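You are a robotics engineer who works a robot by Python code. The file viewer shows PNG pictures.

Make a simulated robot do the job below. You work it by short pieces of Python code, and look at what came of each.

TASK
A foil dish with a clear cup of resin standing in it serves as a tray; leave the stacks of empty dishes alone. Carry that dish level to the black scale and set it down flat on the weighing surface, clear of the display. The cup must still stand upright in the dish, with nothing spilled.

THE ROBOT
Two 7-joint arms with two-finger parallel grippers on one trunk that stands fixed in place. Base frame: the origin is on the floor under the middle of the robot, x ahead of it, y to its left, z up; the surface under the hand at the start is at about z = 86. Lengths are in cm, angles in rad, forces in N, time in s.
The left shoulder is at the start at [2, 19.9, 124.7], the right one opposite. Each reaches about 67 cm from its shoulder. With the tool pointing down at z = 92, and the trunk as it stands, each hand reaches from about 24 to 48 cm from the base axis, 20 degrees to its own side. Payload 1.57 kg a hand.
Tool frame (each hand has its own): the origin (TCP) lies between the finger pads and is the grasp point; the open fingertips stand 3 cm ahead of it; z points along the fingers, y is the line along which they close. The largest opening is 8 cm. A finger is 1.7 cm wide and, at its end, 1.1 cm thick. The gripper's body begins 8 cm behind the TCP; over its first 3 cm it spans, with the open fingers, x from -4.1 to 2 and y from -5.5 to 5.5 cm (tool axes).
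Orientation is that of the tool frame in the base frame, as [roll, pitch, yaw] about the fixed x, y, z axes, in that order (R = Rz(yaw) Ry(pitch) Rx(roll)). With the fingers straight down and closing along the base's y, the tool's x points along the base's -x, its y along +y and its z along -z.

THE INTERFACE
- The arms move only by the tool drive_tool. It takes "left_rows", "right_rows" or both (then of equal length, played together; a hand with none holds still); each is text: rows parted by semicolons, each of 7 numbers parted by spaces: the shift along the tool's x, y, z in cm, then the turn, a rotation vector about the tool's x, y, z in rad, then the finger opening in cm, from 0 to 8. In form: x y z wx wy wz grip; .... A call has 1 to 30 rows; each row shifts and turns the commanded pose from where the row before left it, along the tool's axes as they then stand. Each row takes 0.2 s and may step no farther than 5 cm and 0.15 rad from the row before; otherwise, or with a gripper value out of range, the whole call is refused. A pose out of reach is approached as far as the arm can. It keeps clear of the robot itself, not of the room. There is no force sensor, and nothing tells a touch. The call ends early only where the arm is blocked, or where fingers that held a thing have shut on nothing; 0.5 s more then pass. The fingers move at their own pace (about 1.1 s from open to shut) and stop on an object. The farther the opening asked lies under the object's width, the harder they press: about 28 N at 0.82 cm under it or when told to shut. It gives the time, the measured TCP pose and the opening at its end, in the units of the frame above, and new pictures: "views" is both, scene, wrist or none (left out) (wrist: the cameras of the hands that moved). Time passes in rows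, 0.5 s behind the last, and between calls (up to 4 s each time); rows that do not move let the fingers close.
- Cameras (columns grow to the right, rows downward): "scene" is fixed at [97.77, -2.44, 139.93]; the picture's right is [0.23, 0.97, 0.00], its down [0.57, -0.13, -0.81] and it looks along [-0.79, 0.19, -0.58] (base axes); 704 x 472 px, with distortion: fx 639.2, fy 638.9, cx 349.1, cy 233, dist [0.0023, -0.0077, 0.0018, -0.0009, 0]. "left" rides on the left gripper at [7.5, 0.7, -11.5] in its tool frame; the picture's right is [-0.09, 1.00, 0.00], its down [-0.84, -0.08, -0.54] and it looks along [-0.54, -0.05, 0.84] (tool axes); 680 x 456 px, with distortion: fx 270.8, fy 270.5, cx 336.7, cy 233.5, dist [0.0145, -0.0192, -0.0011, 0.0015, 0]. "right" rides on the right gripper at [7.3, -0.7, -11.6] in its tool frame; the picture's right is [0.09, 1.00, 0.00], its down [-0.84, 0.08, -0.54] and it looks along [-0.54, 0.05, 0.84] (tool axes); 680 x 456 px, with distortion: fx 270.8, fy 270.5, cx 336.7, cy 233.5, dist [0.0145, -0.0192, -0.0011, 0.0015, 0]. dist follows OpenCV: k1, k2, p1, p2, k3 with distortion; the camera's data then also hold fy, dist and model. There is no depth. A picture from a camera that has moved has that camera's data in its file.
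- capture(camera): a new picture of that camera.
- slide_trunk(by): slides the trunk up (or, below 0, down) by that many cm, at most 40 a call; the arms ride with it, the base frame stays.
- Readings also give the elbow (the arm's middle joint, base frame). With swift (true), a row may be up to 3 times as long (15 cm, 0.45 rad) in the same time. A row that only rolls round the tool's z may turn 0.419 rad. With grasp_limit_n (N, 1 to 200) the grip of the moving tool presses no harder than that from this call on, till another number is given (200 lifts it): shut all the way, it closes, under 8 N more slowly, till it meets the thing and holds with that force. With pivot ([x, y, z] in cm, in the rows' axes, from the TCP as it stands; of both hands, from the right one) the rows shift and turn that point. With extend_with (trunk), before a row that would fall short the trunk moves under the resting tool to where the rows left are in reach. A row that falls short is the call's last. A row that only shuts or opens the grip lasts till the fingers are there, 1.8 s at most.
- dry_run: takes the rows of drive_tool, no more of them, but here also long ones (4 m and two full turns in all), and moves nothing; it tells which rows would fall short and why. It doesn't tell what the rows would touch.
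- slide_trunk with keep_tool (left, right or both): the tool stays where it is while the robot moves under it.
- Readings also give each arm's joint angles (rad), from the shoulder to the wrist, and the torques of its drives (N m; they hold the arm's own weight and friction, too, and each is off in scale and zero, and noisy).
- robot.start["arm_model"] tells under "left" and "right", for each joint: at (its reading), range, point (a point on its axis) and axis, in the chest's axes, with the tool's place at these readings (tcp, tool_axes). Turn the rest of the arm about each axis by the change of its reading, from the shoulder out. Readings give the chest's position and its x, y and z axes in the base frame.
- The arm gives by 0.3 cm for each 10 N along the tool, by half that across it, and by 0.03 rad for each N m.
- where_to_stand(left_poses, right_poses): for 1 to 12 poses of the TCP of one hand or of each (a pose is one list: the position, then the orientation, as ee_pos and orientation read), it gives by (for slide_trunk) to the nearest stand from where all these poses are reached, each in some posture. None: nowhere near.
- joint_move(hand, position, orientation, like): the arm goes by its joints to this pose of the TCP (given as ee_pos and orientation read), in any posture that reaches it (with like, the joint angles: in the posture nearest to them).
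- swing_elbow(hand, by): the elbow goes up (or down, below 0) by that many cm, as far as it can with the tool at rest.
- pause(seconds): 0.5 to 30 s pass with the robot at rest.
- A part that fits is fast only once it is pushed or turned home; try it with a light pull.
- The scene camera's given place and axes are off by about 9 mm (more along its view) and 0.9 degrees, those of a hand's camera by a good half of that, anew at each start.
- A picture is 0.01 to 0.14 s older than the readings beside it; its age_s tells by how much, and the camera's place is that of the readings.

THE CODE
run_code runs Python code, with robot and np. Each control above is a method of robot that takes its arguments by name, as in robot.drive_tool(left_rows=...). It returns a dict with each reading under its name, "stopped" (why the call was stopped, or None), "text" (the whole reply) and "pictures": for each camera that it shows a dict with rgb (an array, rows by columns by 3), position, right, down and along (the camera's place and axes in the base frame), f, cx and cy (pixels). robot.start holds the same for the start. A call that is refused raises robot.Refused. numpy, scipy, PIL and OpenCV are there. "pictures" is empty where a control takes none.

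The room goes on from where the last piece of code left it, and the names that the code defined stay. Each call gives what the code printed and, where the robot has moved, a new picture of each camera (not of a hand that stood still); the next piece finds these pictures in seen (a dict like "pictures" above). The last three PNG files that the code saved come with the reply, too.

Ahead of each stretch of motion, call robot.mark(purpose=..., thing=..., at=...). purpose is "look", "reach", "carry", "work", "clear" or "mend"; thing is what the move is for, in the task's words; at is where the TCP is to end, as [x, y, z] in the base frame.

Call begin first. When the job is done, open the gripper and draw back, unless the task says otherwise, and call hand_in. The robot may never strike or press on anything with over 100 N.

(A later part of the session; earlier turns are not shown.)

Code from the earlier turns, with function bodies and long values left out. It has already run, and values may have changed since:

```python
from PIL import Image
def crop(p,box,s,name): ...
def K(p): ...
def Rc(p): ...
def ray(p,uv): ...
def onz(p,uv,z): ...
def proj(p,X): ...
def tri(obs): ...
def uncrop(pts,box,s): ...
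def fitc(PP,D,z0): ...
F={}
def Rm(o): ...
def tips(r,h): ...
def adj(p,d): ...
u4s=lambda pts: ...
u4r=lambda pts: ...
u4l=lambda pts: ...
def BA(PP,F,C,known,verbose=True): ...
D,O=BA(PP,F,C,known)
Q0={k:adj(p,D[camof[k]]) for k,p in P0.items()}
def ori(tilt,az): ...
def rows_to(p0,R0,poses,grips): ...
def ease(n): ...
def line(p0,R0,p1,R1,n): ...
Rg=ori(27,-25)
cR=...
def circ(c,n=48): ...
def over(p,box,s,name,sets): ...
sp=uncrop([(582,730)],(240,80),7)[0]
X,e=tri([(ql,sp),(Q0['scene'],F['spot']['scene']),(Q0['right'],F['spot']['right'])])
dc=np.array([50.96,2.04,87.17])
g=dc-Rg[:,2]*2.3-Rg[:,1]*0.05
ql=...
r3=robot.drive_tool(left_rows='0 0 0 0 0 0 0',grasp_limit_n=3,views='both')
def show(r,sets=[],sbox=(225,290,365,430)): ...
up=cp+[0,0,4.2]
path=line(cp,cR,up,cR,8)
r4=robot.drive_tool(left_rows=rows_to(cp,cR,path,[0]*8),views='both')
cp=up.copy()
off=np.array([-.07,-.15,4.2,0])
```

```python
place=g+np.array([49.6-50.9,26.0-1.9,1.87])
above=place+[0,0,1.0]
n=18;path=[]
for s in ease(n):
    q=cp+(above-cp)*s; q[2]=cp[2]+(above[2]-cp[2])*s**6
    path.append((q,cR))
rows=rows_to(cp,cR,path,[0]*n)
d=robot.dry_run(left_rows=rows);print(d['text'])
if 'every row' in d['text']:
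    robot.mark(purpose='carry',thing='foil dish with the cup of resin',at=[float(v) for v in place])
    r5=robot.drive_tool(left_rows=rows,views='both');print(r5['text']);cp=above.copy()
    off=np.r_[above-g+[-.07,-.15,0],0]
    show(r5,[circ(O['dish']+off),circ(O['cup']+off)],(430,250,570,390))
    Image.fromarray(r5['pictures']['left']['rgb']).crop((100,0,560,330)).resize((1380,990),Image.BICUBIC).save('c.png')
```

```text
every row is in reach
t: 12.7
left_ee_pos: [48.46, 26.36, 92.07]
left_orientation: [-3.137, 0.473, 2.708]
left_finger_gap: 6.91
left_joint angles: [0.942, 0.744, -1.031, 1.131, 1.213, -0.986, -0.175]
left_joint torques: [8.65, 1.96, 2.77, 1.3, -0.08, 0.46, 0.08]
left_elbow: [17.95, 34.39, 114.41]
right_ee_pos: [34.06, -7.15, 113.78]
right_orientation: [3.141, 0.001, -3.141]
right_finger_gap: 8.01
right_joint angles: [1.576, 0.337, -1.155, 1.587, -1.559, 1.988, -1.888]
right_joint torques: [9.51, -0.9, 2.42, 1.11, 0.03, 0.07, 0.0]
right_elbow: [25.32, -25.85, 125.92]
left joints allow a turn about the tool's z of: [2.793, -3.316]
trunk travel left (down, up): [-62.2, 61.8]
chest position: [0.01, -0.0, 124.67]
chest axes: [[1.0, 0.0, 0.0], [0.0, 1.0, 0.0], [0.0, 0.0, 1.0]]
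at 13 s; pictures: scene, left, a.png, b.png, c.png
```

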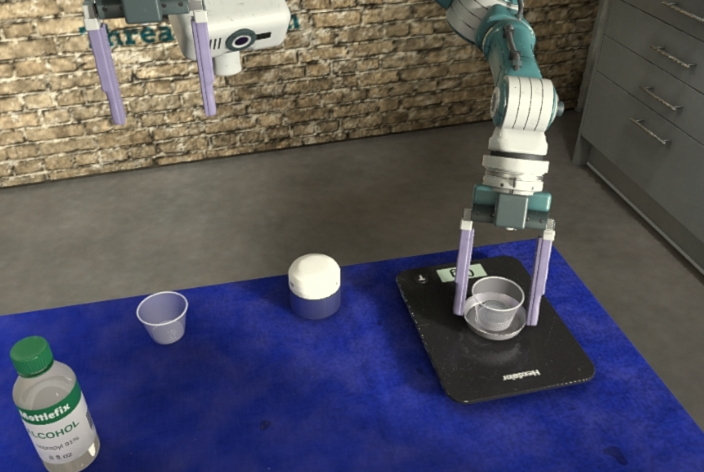

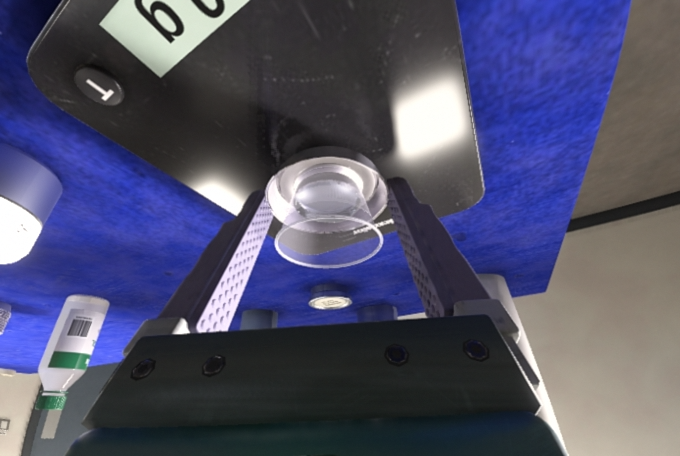

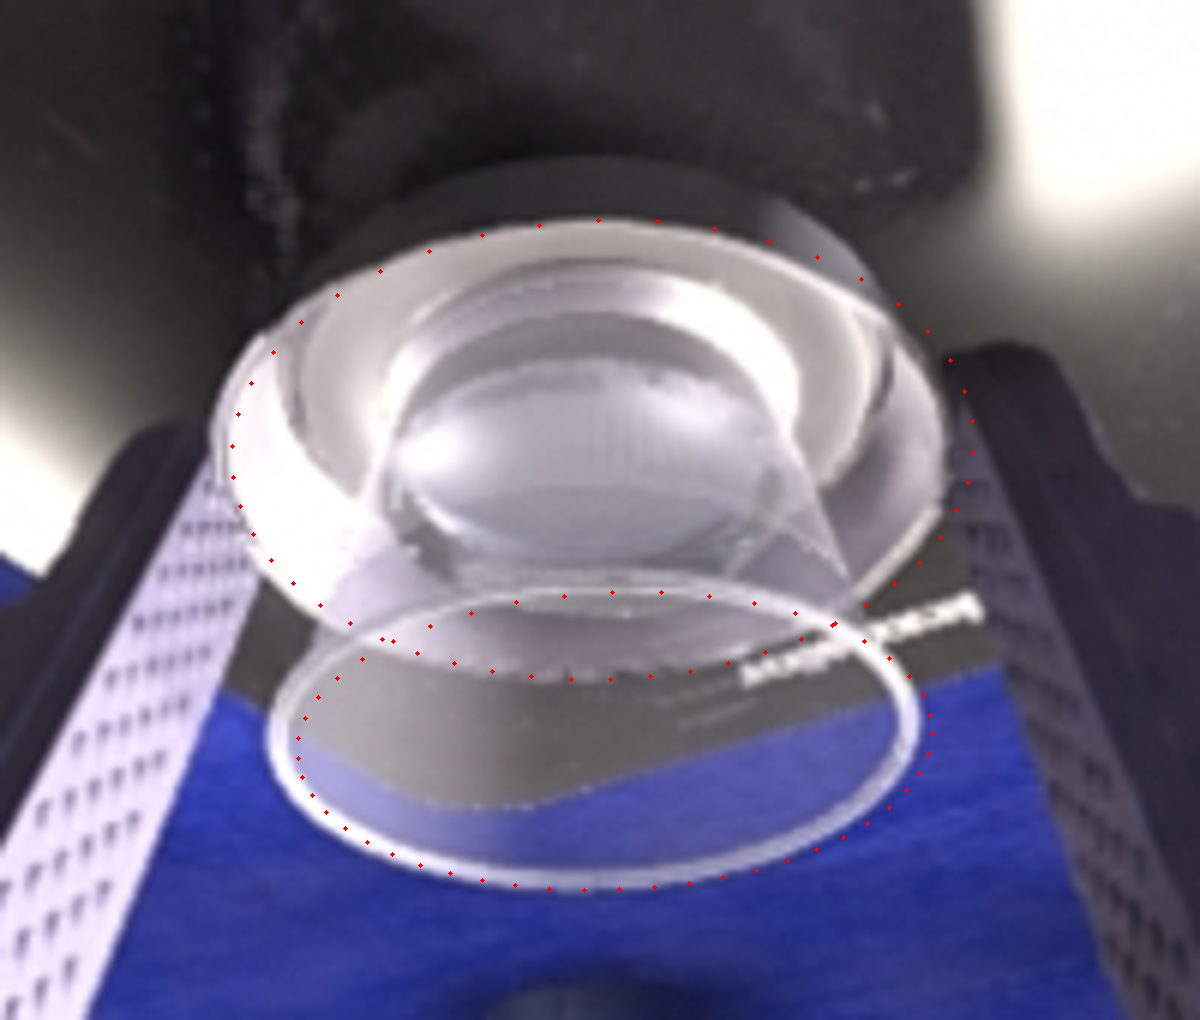

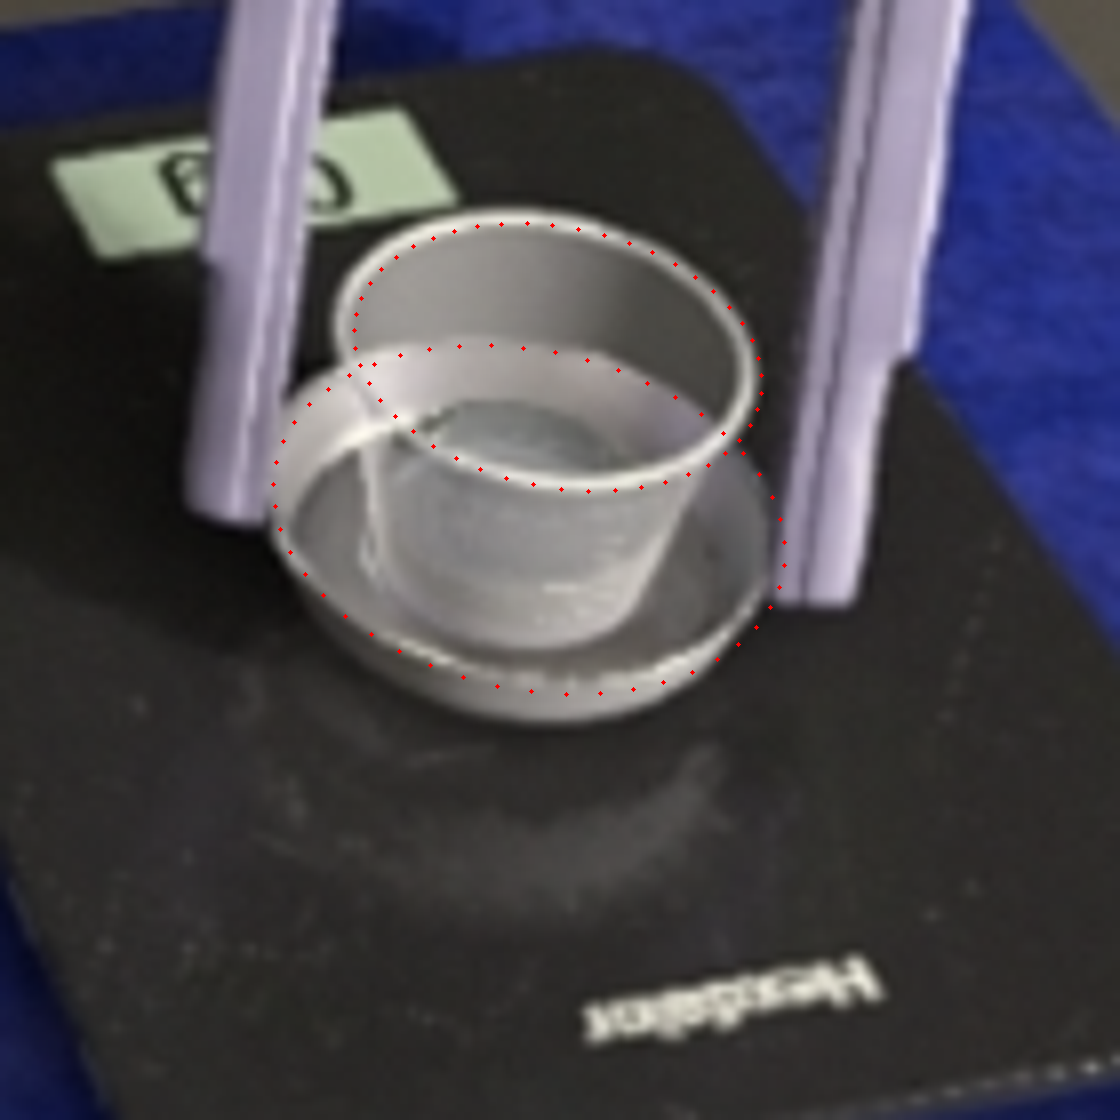

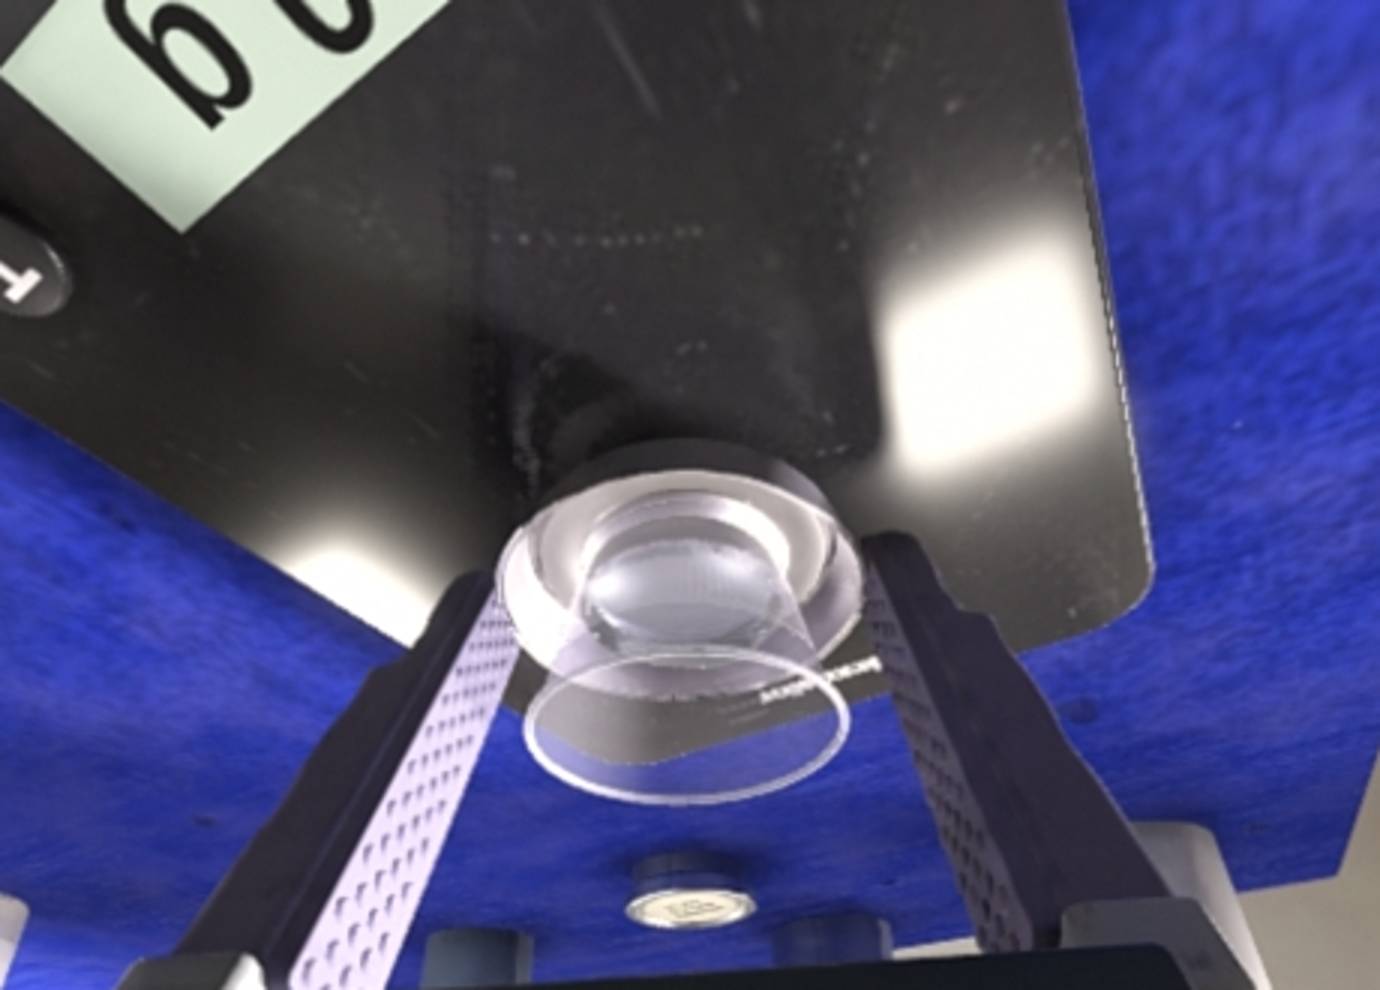

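```python
ql=adj(r5['pictures']['left'],D[1])
A=tri([(ql,uncrop([(184,233)],(100,0),3)[0]),(Q0['scene'],F['s3']['scene']),(Q0['left'],F['s3']['left'])])
B=tri([(ql,uncrop([(742,677)],(230,120),6)[0]),(Q0['scene'],F['s5']['scene'])])
print(A,B)
zs=(A[0][2]+B[0][2])/2
dz=(89.28+zs-86.04)-92.07
print(zs,dz)
if -1.3<dz<-0.6:
    place=cp+[0,0,dz-0.05]
    robot.mark(purpose='carry',thing='foil dish with the cup of resin',at=[float(v) for v in place])
    r6=robot.drive_tool(left_rows=rows_to(cp,cR,line(cp,cR,place,cR,6),[0]*6),views='both');print(r6['text']);cp=place.copy()
    show(r6,[],(430,250,570,390))
    pr=robot.capture(camera='right')['pictures']['right'];crop(pr,(460,125,680,305),5,'c.png')
```

```text
(array([40.70230615, 23.00296409, 87.84470676]), [array([0.5, 0.4]), array([-0.1, -0.1]), array([ 0.1, -0.1])]) (array([56.8769354 , 23.98000841, 87.85766694]), [array([-0.,  0.]), array([ 0., -0.])])
87.85118684954114 -0.978813150458862
t: 14.1
left_ee_pos: [48.63, 26.56, 91.09]
left_orientation: [-3.137, 0.473, 2.708]
left_finger_gap: 6.91
left_joint angles: [0.93, 0.721, -1.03, 1.08, 1.218, -0.958, -0.208]
left_joint torques: [8.48, 2.22, 3.03, 1.0, -0.07, 0.45, 0.04]
left_elbow: [18.2, 33.9, 114.24]
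right_ee_pos: [34.06, -7.15, 113.78]
right_orientation: [3.141, 0.001, -3.141]
right_finger_gap: 8.01
right_joint angles: [1.576, 0.337, -1.155, 1.587, -1.559, 1.988, -1.888]
right_joint torques: [9.26, -0.98, 2.27, 1.24, 0.02, 0.04, 0.0]
right_elbow: [25.32, -25.85, 125.92]
left joints allow a turn about the tool's z of: [2.793, -3.316]
trunk travel left (down, up): [-62.2, 61.8]
chest position: [0.01, -0.0, 124.67]
chest axes: [[1.0, 0.0, 0.0], [0.0, 1.0, 0.0], [0.0, 0.0, 1.0]]
at 14 s; pictures: scene, left, a.png, b.png, c.png
```

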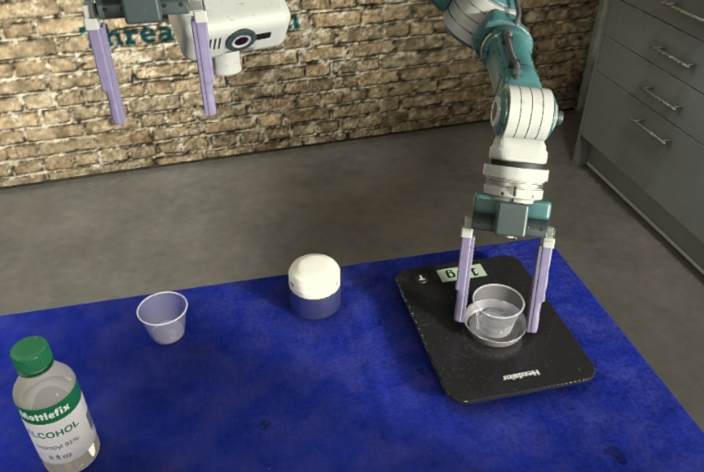

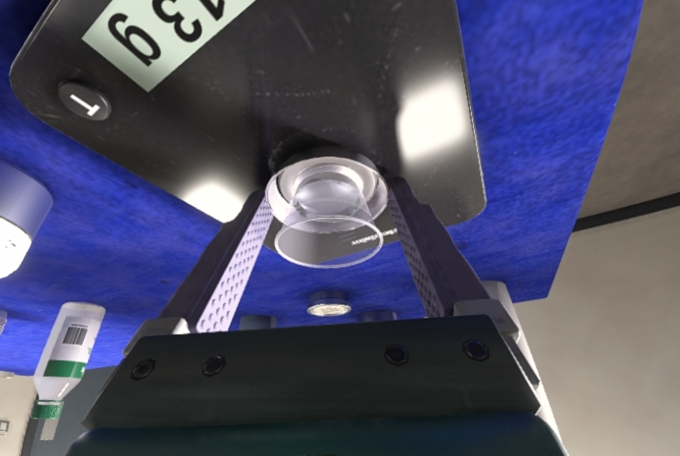

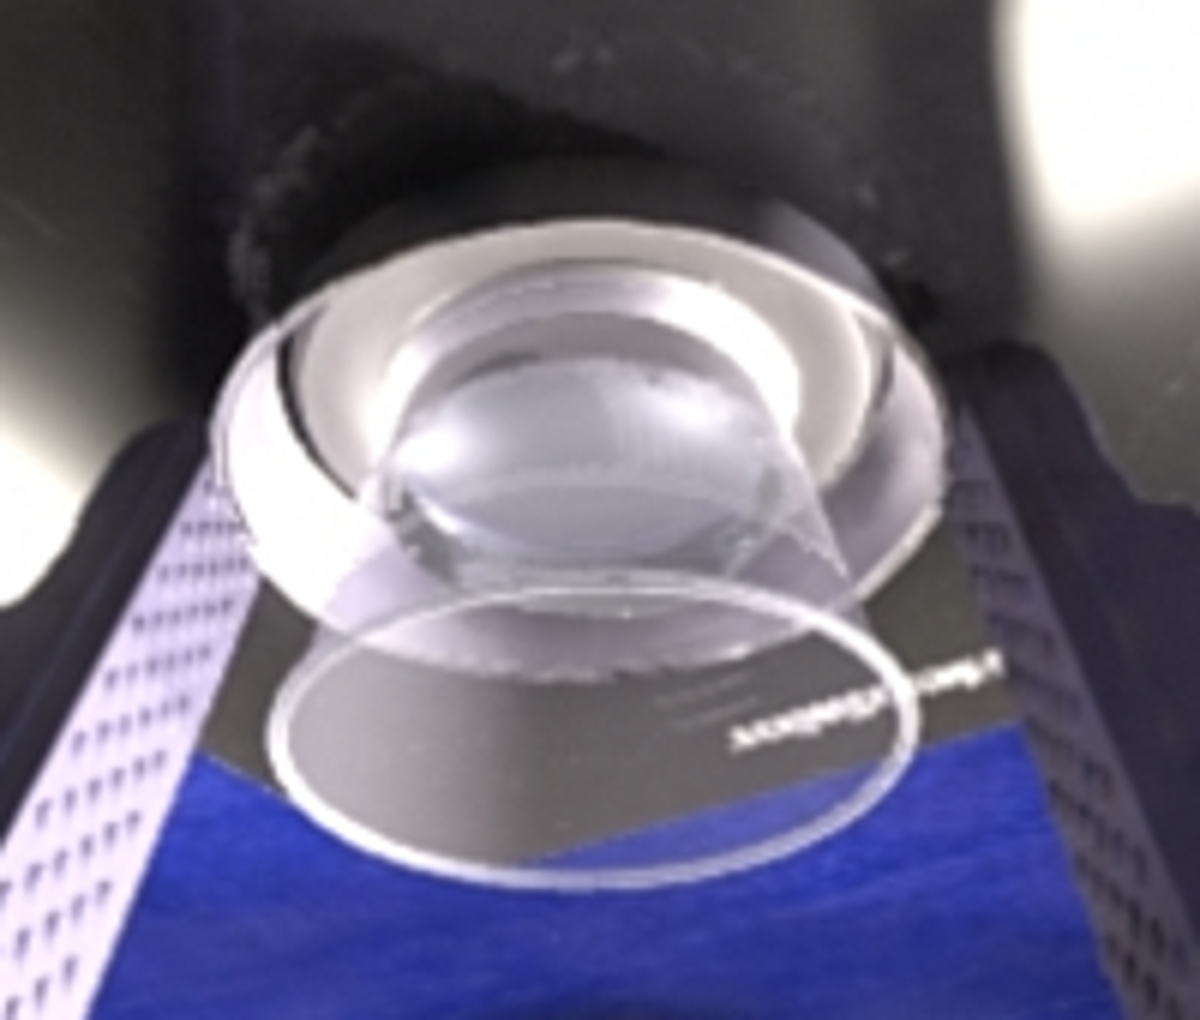

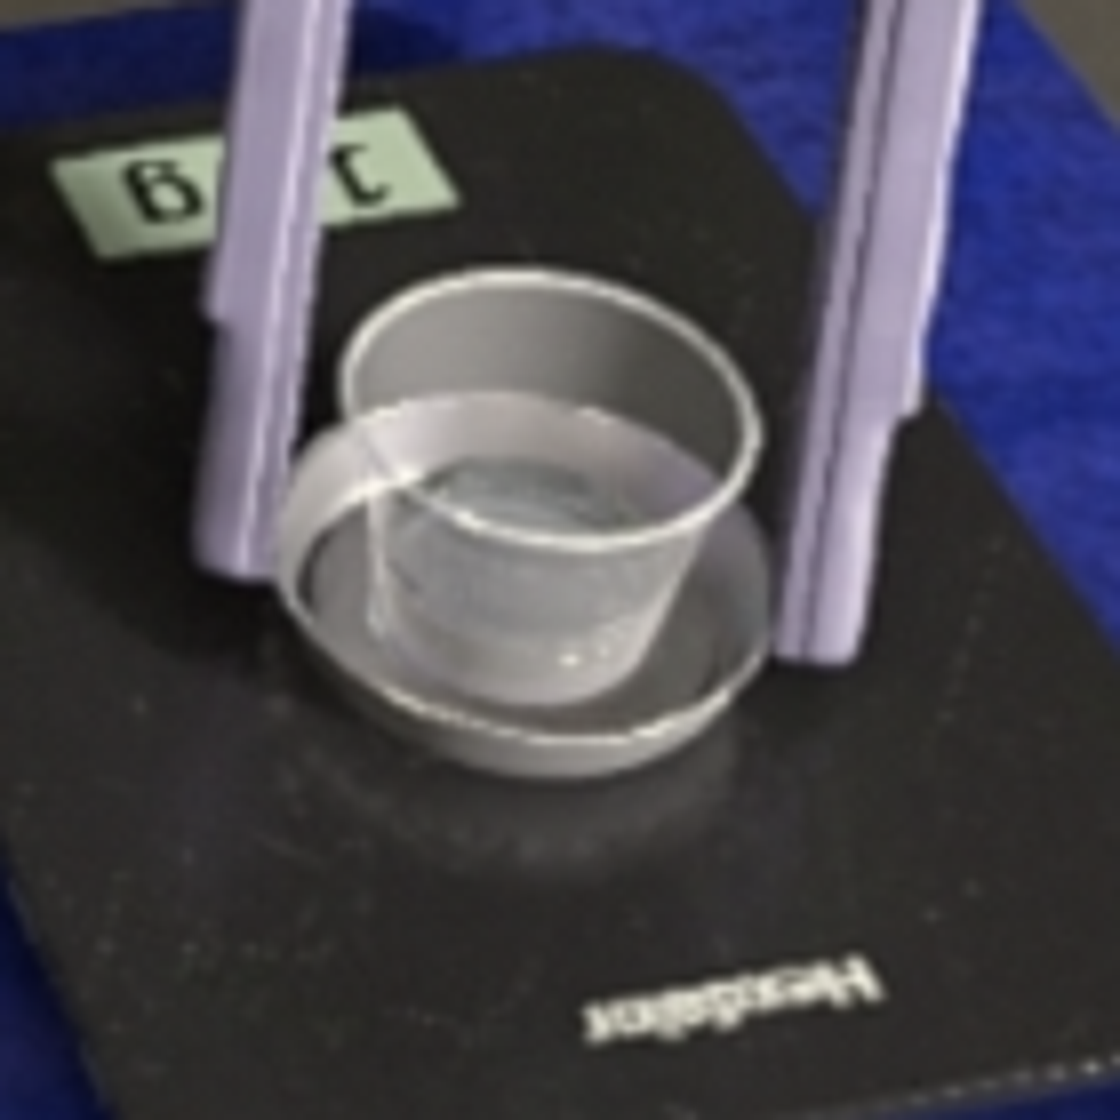

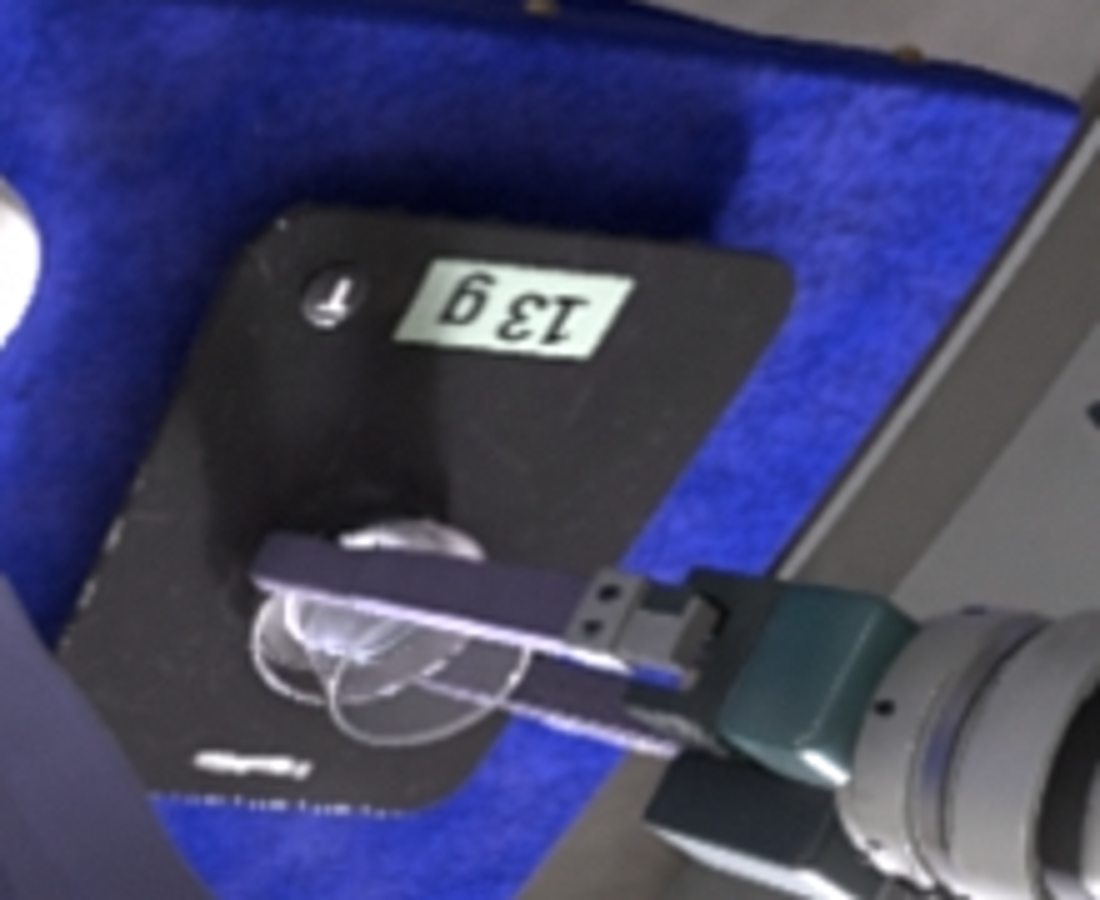

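```python
back=cp-cR[:,2]*11+[0,0,4]
rows=rows_to(cp,cR,line(cp,cR,back,cR,10),[8]*10)
d=robot.dry_run(left_rows=rows);print(d['text'])
robot.mark(purpose='clear',thing='foil dish with the cup of resin',at=[float(v) for v in back])
r7=robot.drive_tool(left_rows='0 0 0 0 0 0 8');print(r7['left_finger_gap'],r7['stopped'])
if r7['left_finger_gap']>7.8 and 'every row' in d['text']:
    r8=robot.drive_tool(left_rows=rows,views='both');print(r8['text']);cp=back.copy()
    crop(r8['pictures']['scene'],(380,225,620,425),5,'a.png')
    crop(r8['pictures']['left'],(160,0,460,220),4,'b.png')
    pr=robot.capture(camera='right')['pictures']['right'];Image.fromarray(pr['rgb']).save('c.png')
```

```text
every row is in reach
8.0 None
t: 17.3
left_ee_pos: [43.99, 28.55, 104.81]
left_orientation: [-3.137, 0.473, 2.708]
left_finger_gap: 8.0
left_joint angles: [1.084, 1.065, -0.946, 1.604, 1.34, -1.292, 0.012]
left_joint torques: [7.2, 3.46, 3.87, 1.05, 0.03, 0.43, 0.01]
left_elbow: [14.57, 39.56, 119.49]
right_ee_pos: [34.07, -7.15, 113.78]
right_orientation: [3.141, 0.001, -3.141]
right_finger_gap: 8.01
right_joint angles: [1.574, 0.337, -1.157, 1.588, -1.559, 1.986, -1.888]
right_joint torques: [9.34, -1.23, 2.17, 1.23, 0.01, 0.08, 0.01]
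right_elbow: [25.52, -25.63, 125.99]
left joints allow a turn about the tool's z of: [2.967, -2.967]
trunk travel left (down, up): [-62.2, 61.8]
chest position: [0.02, -0.01, 124.79]
chest axes: [[1.0, 0.0, 0.0], [0.0, 1.0, 0.0], [0.0, 0.0, 1.0]]
at 17 s; pictures: scene, left, a.png, b.png, c.png
```

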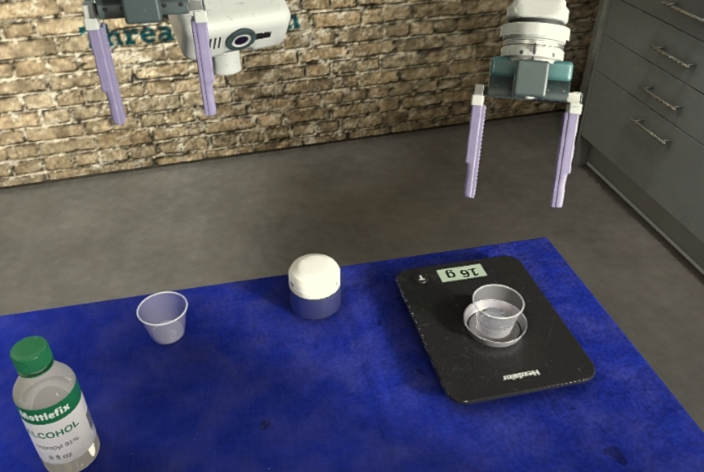

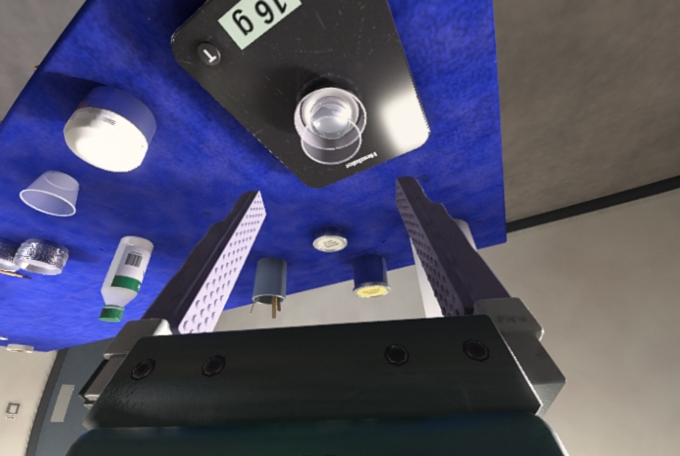

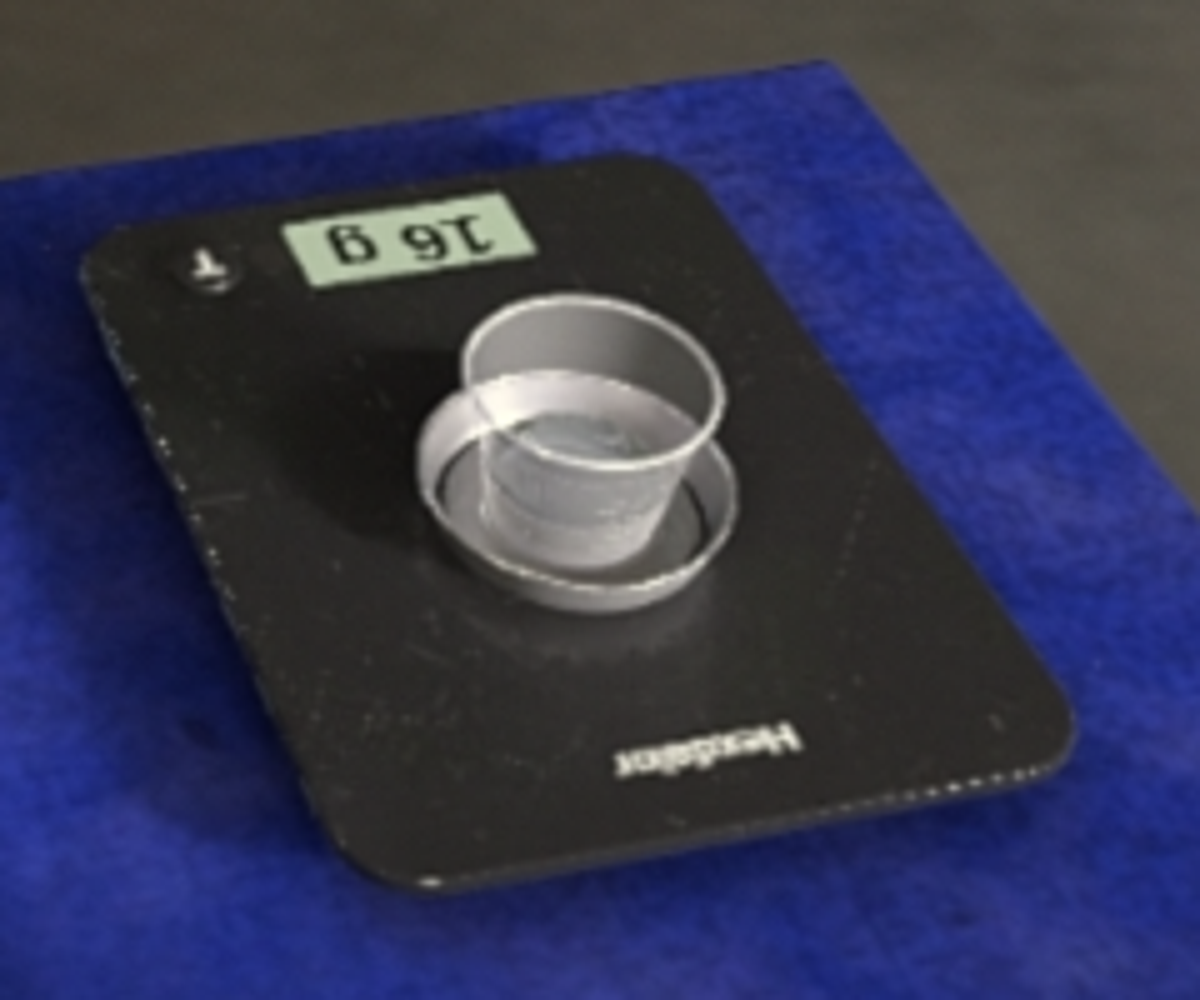

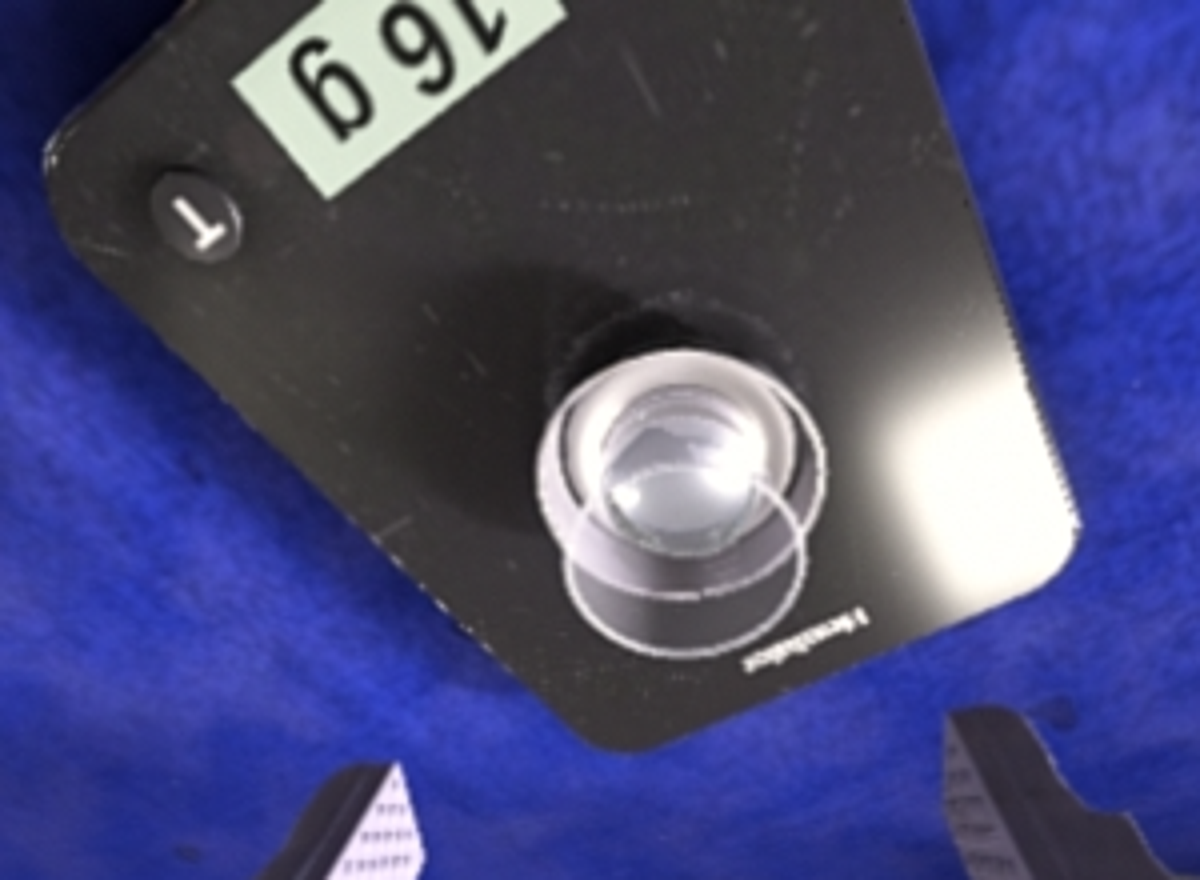

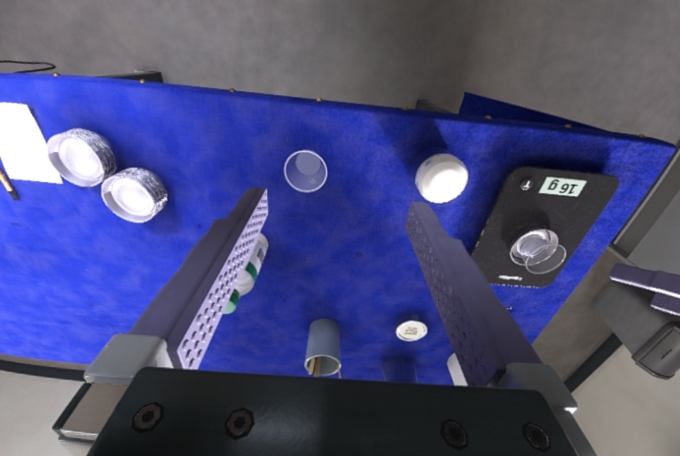

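Request:
hand_in()

```text
Handed in.
```

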